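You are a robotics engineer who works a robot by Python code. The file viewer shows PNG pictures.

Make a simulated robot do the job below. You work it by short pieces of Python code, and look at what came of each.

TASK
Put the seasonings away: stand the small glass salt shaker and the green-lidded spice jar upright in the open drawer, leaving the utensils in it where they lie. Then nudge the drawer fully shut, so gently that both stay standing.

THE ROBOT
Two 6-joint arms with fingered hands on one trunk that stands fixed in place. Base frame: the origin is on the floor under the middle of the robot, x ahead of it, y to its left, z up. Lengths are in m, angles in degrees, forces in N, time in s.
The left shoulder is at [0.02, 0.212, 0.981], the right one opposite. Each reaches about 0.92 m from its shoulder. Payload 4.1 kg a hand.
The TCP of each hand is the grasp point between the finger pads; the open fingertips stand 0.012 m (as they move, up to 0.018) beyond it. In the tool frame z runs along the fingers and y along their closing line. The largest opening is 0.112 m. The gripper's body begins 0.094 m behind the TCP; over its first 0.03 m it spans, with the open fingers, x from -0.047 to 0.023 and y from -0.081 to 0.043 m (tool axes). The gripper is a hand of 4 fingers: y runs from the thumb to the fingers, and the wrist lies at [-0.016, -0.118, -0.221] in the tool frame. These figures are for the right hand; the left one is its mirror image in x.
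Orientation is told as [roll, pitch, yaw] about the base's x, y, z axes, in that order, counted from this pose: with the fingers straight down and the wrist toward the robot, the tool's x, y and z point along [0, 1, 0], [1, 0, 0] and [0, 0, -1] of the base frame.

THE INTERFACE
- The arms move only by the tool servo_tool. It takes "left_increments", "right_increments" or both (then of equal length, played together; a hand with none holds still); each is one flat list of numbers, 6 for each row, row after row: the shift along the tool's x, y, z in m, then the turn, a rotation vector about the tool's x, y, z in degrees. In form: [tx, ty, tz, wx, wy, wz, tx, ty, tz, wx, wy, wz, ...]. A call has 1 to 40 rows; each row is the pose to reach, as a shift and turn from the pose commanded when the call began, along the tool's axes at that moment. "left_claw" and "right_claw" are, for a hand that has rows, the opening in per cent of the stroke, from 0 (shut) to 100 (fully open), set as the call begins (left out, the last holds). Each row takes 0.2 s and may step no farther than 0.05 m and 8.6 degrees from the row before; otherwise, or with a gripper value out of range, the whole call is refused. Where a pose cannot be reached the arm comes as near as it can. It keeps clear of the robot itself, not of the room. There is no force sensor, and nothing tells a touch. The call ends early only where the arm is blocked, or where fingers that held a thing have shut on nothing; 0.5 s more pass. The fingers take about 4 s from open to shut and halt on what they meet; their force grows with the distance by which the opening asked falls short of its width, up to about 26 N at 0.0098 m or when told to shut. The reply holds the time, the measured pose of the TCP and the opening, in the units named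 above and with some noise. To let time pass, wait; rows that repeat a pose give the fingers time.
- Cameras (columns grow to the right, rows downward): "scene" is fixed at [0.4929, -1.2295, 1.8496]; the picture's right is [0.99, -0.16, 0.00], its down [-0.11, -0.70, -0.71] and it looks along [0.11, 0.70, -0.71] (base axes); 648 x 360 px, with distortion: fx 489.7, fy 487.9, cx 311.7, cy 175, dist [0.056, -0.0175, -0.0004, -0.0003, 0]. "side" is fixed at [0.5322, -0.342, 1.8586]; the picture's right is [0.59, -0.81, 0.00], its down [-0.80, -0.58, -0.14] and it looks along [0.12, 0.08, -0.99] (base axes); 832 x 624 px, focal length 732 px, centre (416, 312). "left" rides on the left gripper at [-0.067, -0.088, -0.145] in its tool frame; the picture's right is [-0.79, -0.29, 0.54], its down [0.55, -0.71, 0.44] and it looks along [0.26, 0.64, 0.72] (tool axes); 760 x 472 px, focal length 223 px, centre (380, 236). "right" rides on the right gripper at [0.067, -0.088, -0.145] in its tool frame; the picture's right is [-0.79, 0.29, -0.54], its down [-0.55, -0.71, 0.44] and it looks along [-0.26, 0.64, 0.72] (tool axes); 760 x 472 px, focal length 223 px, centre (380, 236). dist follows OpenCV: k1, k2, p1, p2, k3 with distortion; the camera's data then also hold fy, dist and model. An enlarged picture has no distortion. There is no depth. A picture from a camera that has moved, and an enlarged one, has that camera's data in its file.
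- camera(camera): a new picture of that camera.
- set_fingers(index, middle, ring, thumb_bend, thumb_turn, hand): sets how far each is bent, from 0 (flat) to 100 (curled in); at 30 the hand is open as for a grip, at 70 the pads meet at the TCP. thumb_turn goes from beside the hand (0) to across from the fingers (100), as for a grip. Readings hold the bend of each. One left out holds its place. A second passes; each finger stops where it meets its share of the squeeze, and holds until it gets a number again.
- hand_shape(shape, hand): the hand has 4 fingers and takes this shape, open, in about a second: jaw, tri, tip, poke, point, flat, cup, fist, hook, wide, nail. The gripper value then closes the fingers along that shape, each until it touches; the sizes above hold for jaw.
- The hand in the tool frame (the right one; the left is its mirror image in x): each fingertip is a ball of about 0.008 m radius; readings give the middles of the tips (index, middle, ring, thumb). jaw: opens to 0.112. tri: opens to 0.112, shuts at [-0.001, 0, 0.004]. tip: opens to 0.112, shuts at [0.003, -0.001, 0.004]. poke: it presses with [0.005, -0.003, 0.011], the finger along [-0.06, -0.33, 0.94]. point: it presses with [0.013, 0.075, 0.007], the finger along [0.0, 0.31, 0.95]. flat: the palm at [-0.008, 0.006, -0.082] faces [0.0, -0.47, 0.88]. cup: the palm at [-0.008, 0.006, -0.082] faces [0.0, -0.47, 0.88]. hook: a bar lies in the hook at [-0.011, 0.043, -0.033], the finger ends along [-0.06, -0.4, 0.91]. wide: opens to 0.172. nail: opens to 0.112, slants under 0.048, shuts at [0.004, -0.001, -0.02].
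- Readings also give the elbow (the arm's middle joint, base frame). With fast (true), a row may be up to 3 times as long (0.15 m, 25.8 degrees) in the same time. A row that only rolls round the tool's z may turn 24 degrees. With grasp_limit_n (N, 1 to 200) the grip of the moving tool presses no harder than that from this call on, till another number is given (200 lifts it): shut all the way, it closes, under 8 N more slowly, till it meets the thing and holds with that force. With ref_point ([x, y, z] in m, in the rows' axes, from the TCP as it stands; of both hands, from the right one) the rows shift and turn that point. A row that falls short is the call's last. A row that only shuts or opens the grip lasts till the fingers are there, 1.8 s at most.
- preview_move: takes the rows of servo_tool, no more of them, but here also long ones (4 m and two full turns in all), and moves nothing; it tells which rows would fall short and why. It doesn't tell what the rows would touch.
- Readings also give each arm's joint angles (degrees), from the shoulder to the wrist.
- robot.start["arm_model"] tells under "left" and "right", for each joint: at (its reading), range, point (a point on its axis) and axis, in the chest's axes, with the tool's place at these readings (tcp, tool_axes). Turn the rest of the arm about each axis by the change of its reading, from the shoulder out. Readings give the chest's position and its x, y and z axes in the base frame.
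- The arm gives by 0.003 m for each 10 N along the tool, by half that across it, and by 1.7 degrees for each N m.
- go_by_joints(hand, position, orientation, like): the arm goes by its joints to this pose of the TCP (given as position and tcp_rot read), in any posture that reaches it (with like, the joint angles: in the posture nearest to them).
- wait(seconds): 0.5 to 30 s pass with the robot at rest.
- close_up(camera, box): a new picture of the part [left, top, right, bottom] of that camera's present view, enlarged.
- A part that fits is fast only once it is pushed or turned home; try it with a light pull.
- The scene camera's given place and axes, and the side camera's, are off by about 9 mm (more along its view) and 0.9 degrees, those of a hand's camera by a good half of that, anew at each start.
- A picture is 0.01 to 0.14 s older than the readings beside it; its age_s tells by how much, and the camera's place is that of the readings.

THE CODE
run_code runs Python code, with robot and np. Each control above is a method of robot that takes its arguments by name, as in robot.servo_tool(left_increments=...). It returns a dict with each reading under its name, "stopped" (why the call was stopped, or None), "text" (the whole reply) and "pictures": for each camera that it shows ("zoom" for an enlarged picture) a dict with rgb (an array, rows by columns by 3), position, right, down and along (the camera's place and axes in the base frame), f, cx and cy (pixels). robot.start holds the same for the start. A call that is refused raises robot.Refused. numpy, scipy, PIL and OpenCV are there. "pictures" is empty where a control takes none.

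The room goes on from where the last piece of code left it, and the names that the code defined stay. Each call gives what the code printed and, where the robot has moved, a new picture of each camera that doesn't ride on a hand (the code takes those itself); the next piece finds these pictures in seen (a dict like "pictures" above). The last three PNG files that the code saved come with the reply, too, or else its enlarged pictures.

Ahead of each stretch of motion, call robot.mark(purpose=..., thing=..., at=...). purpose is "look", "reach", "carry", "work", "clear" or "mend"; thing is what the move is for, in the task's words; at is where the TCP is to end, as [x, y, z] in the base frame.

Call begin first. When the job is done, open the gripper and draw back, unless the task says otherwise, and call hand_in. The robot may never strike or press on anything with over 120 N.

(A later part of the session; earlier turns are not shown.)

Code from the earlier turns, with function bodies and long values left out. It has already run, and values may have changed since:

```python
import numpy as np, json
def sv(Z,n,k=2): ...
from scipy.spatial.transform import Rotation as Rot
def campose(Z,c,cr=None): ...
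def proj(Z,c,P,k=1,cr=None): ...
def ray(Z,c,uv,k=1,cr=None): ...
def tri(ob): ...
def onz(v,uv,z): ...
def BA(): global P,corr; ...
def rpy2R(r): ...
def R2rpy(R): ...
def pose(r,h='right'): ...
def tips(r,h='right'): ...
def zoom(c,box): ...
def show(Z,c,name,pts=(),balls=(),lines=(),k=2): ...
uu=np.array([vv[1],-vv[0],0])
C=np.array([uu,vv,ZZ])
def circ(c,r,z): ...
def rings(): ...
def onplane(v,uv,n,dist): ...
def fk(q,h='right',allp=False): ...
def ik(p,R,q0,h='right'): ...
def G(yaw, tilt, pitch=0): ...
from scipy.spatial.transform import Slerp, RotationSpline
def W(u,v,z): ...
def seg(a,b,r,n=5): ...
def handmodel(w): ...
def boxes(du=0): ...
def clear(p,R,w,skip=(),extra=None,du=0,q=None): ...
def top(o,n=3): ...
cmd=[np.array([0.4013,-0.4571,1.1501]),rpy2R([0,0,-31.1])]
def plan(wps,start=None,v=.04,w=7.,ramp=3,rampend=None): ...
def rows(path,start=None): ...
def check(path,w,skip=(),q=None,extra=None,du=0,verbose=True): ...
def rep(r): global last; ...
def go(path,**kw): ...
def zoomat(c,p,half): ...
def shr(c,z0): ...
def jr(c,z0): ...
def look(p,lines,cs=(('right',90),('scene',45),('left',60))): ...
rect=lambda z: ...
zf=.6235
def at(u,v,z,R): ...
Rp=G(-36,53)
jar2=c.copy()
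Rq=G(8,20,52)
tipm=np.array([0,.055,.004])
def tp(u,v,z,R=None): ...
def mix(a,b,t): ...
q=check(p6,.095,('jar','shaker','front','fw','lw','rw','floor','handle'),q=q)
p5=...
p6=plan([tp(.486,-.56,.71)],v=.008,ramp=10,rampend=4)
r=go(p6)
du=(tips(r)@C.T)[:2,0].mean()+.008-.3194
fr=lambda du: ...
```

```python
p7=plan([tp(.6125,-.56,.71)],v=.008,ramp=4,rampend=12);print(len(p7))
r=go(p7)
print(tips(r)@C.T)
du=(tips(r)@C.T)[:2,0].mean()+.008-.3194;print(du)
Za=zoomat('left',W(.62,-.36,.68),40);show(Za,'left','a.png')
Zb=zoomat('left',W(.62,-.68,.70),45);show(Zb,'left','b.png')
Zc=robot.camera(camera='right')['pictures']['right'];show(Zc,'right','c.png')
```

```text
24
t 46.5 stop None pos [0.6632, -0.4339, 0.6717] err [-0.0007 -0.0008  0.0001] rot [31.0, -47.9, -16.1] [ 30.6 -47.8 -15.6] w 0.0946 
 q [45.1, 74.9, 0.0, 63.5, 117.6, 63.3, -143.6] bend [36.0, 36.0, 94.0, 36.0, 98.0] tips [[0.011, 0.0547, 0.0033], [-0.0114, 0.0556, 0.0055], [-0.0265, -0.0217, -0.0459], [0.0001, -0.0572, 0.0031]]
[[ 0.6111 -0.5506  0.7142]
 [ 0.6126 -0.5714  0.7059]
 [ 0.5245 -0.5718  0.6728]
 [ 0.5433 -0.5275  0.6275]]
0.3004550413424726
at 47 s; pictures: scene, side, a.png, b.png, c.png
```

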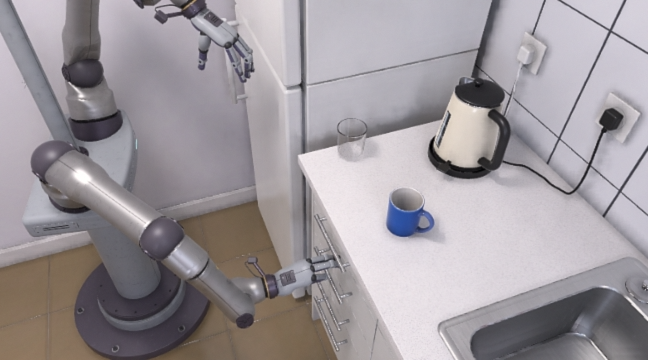

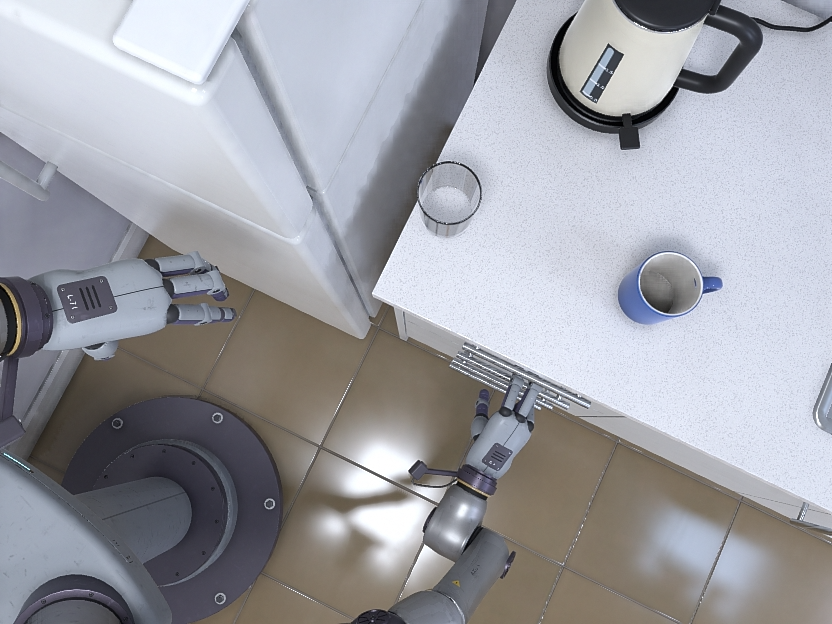

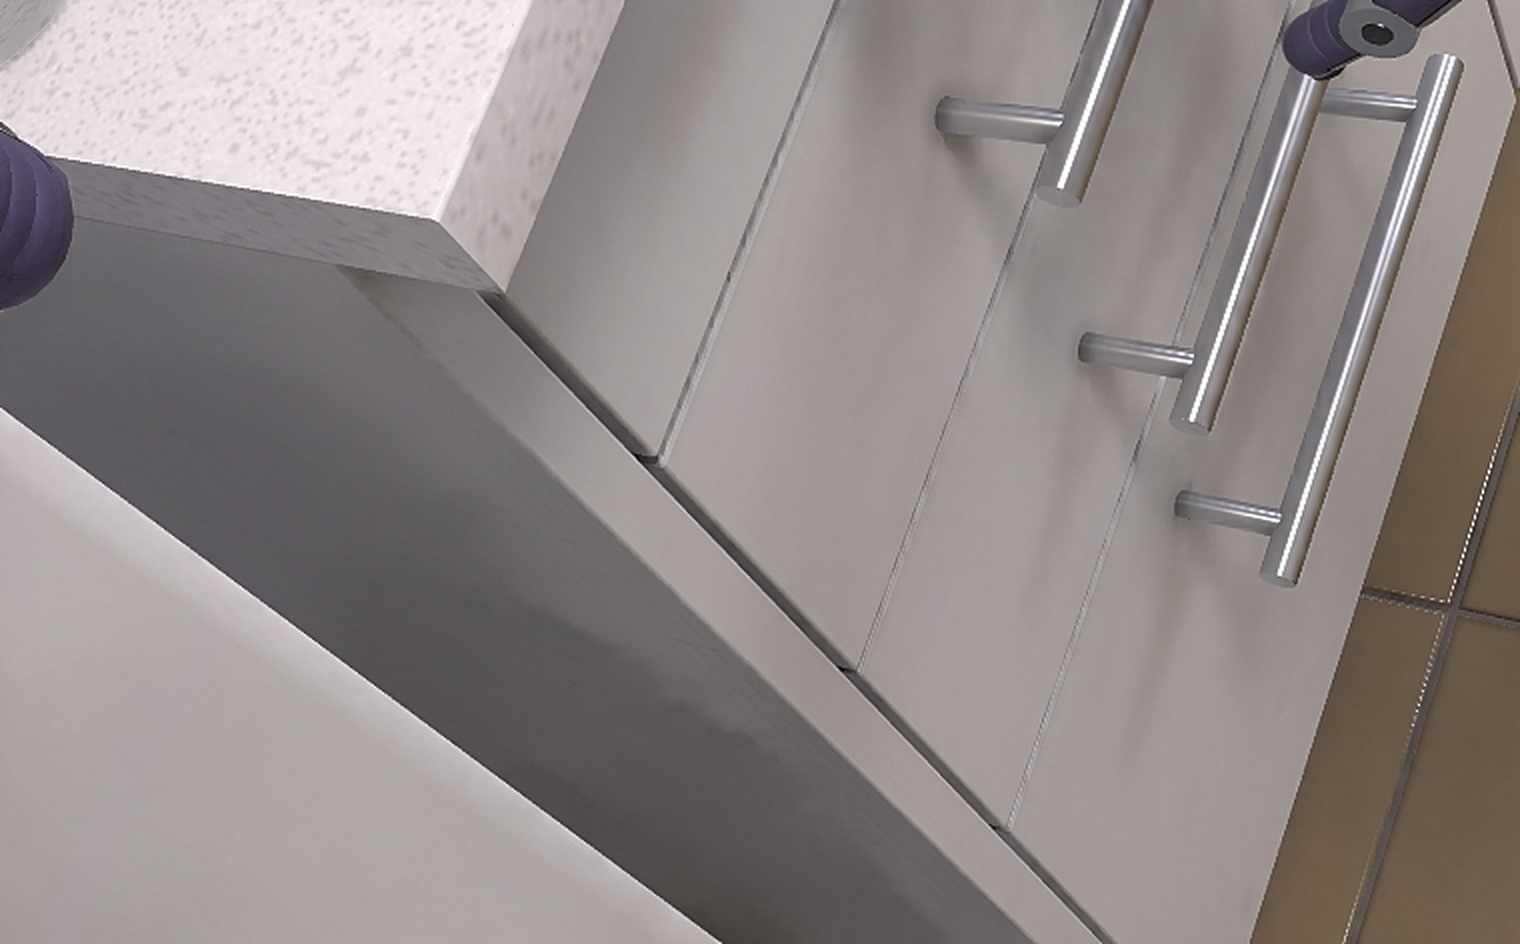

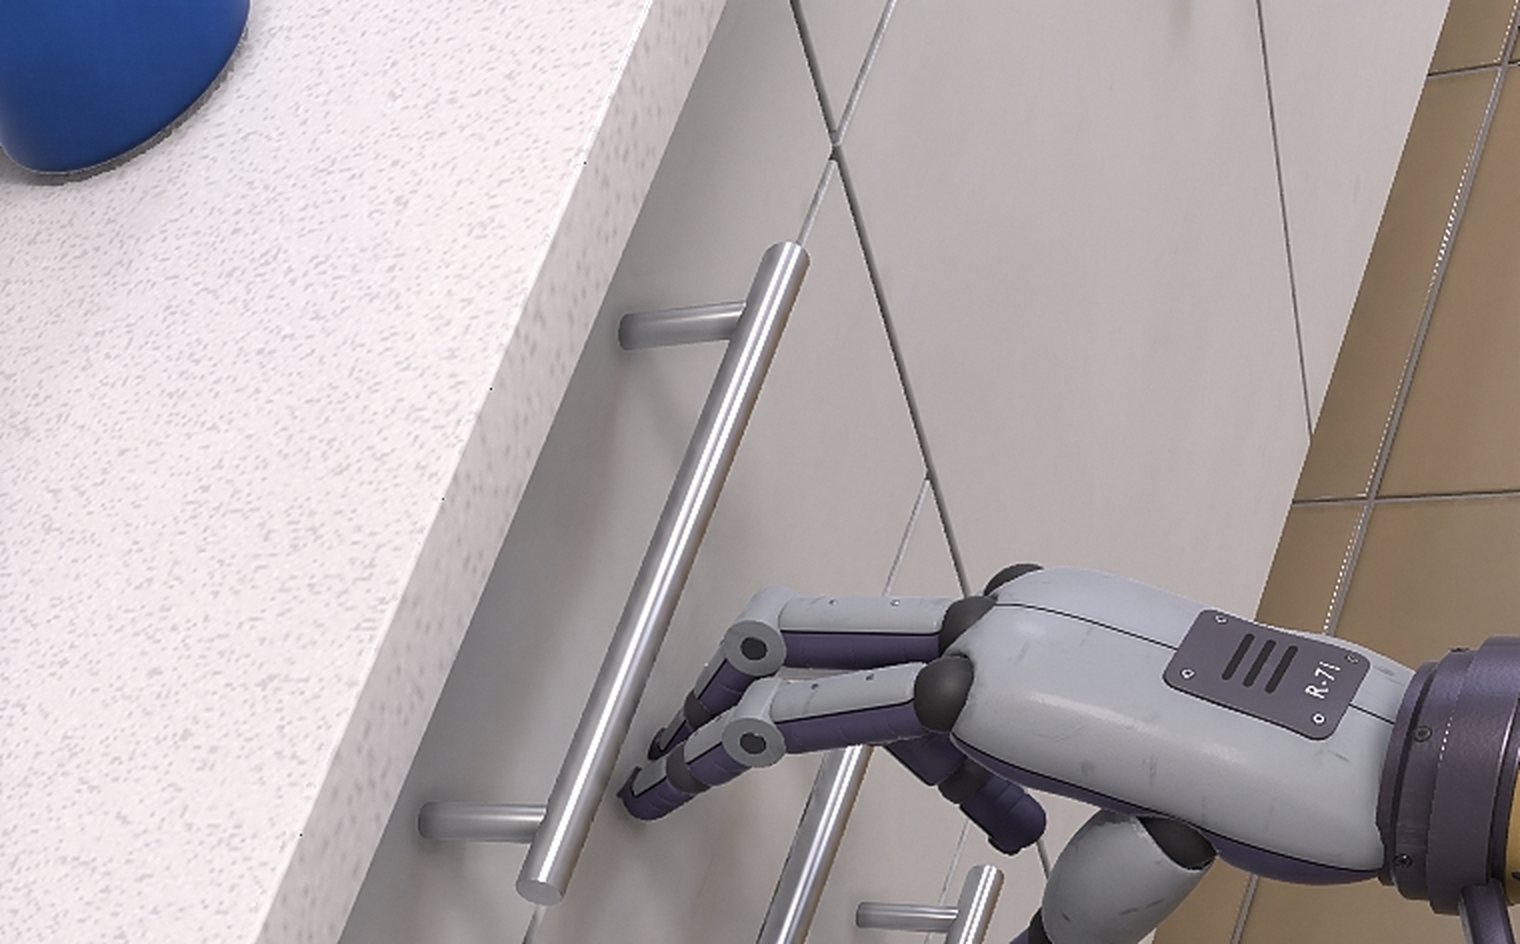

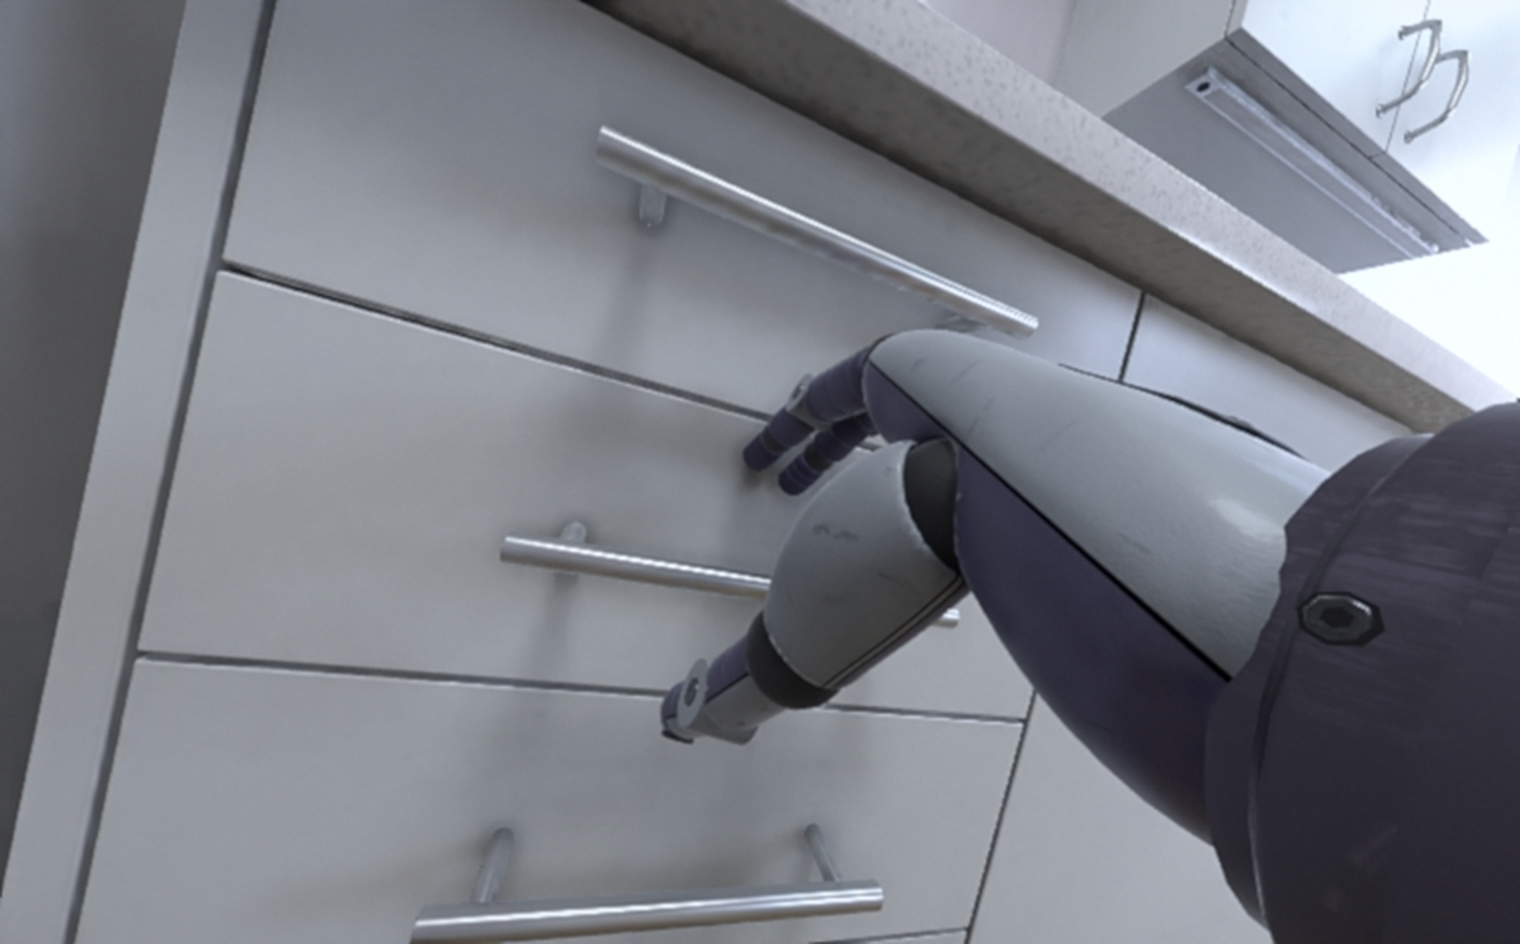

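```python
p8=plan([tp(.54,-.56,.715),tp(.44,-.56,.76)],v=.03,ramp=3)
robot.mark(purpose='clear',thing='drawer',at=[float(x) for x in p8[-1][0]])
r=go(p8,right_claw=100)
Za=zoomat('left',W(.62,-.36,.68),40);show(Za,'left','a.png')
Zc=robot.camera(camera='right')['pictures']['right'];show(Zc,'right','b.png')
```

```text
t 48.7 stop None pos [0.4941, -0.4632, 0.7209] err [-0.0001  0.0007 -0.0007] rot [30.5, -47.6, -15.9] [ 30.6 -47.8 -15.6] w 0.1057 
 q [60.6, 59.0, 0.0, 95.1, 108.4, 77.1, -155.2] bend [31.0, 30.0, 94.0, 33.0, 97.0] tips [[0.0126, 0.0621, 0.0033], [-0.0108, 0.0641, 0.0048], [-0.0265, -0.0217, -0.0459], [0.0, -0.0638, 0.002]]
at 50 s; pictures: scene, side, a.png, b.png
```

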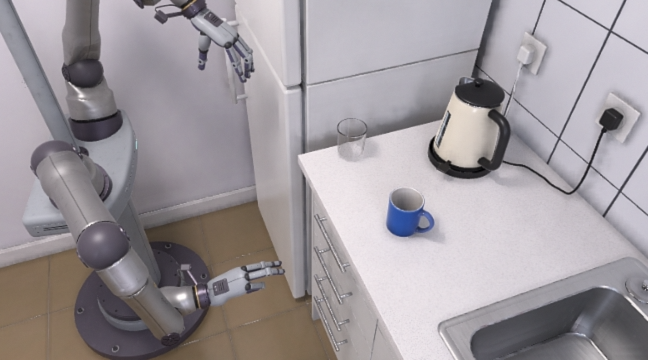

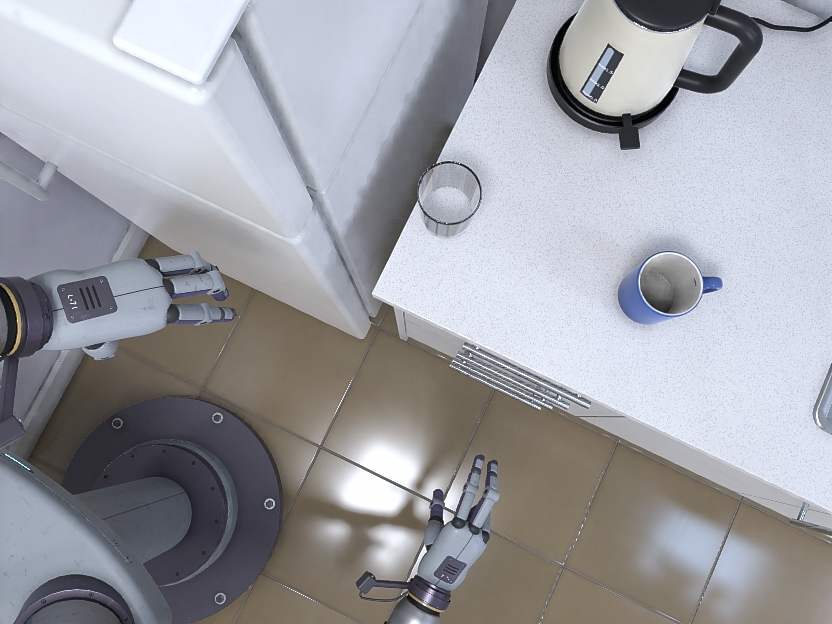

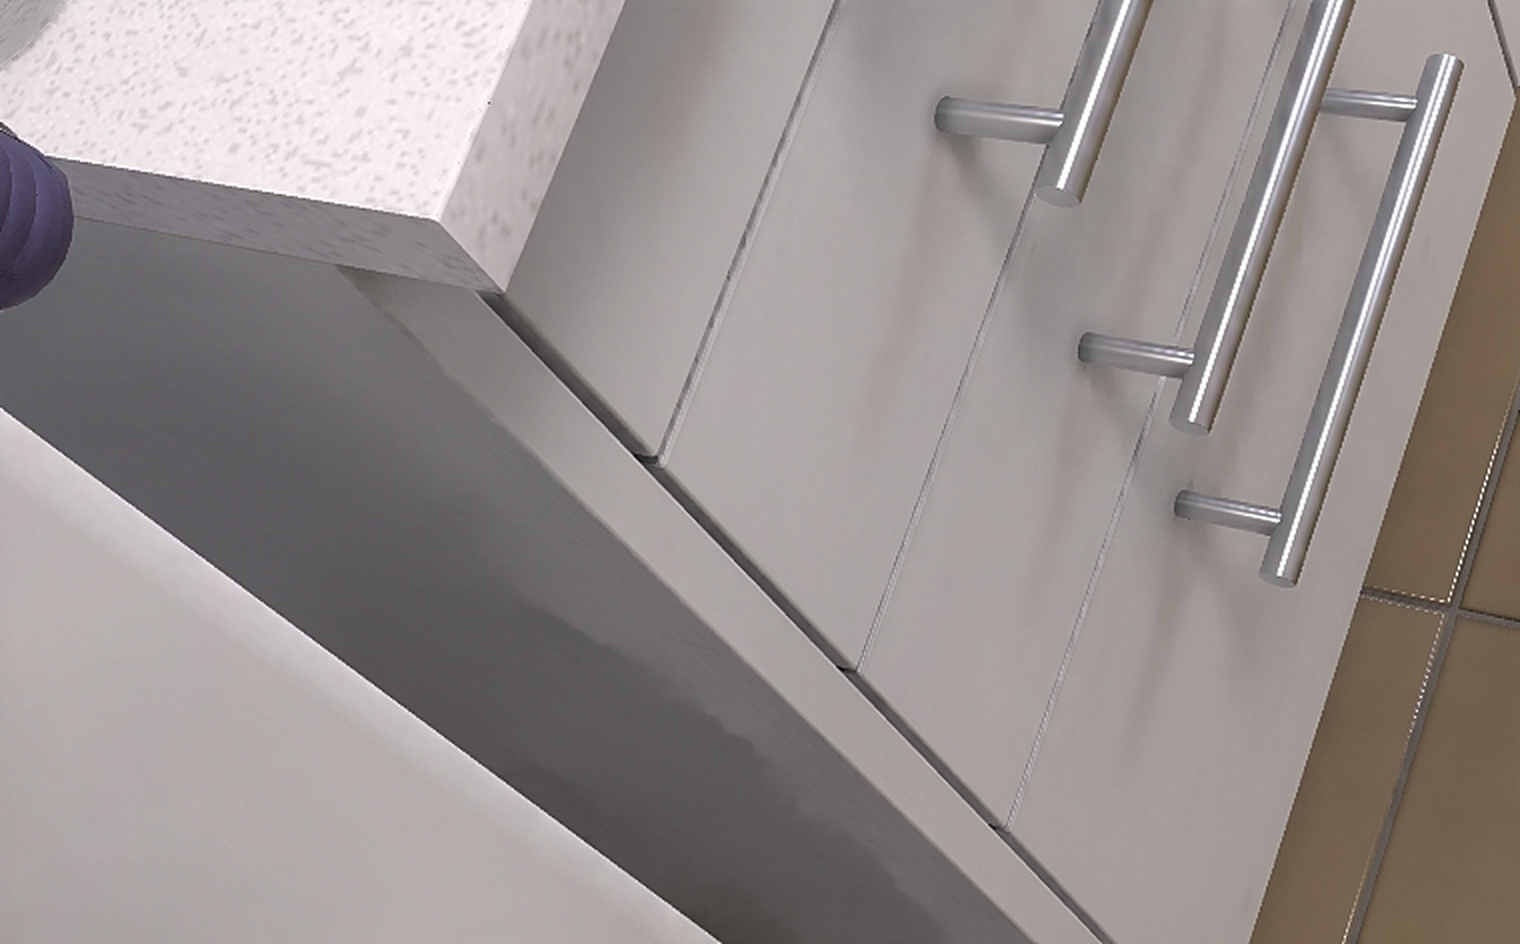

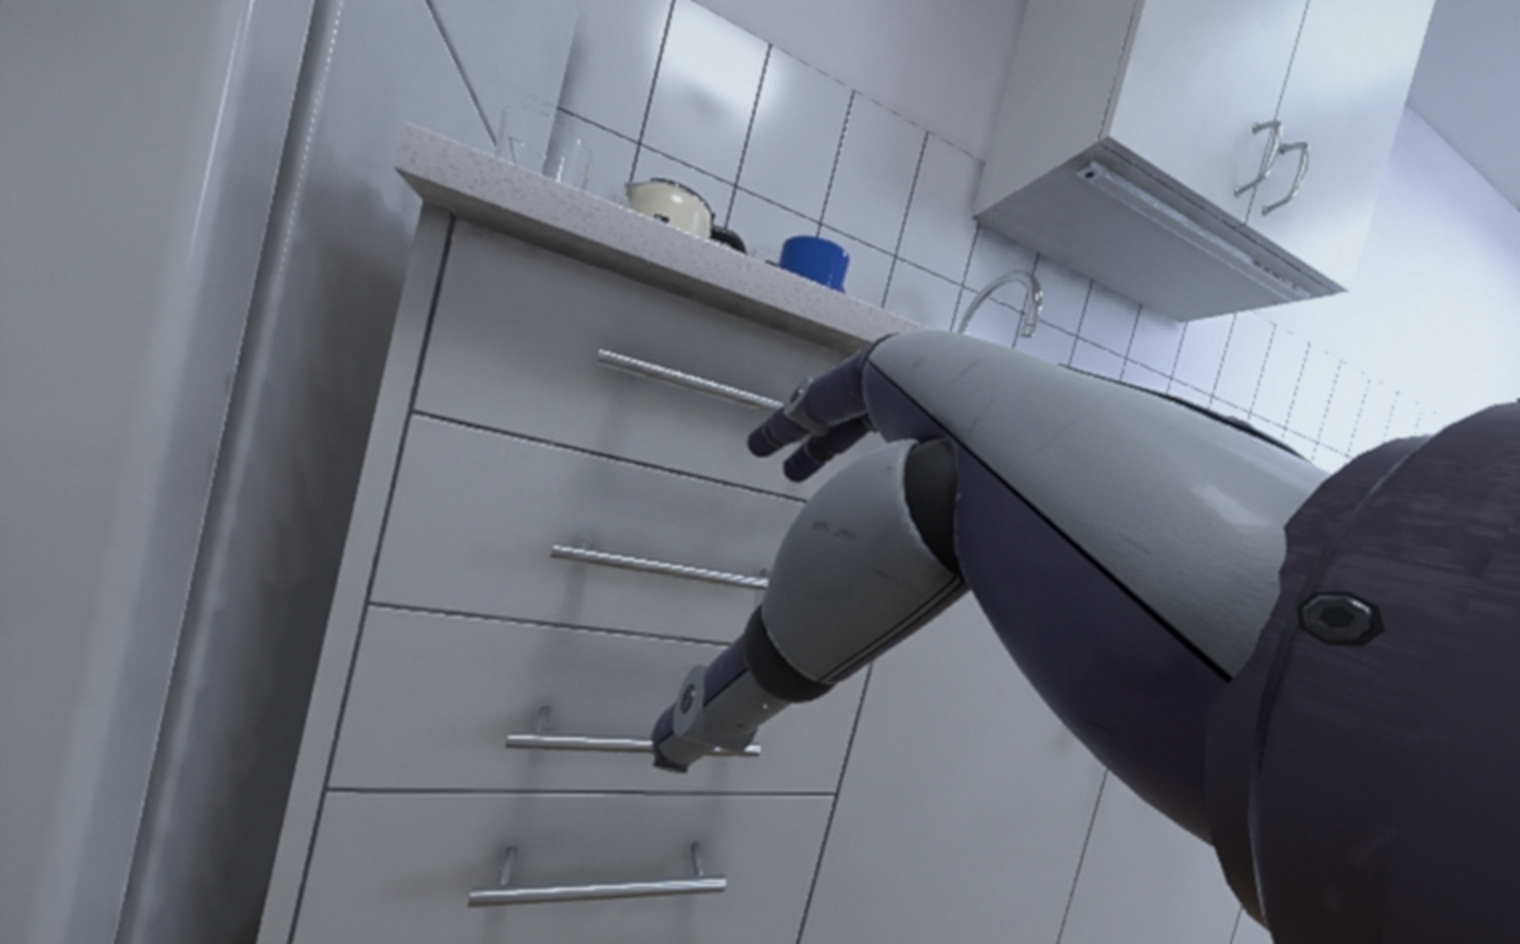

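Request:
hand_in()

```text
Handed in.
```

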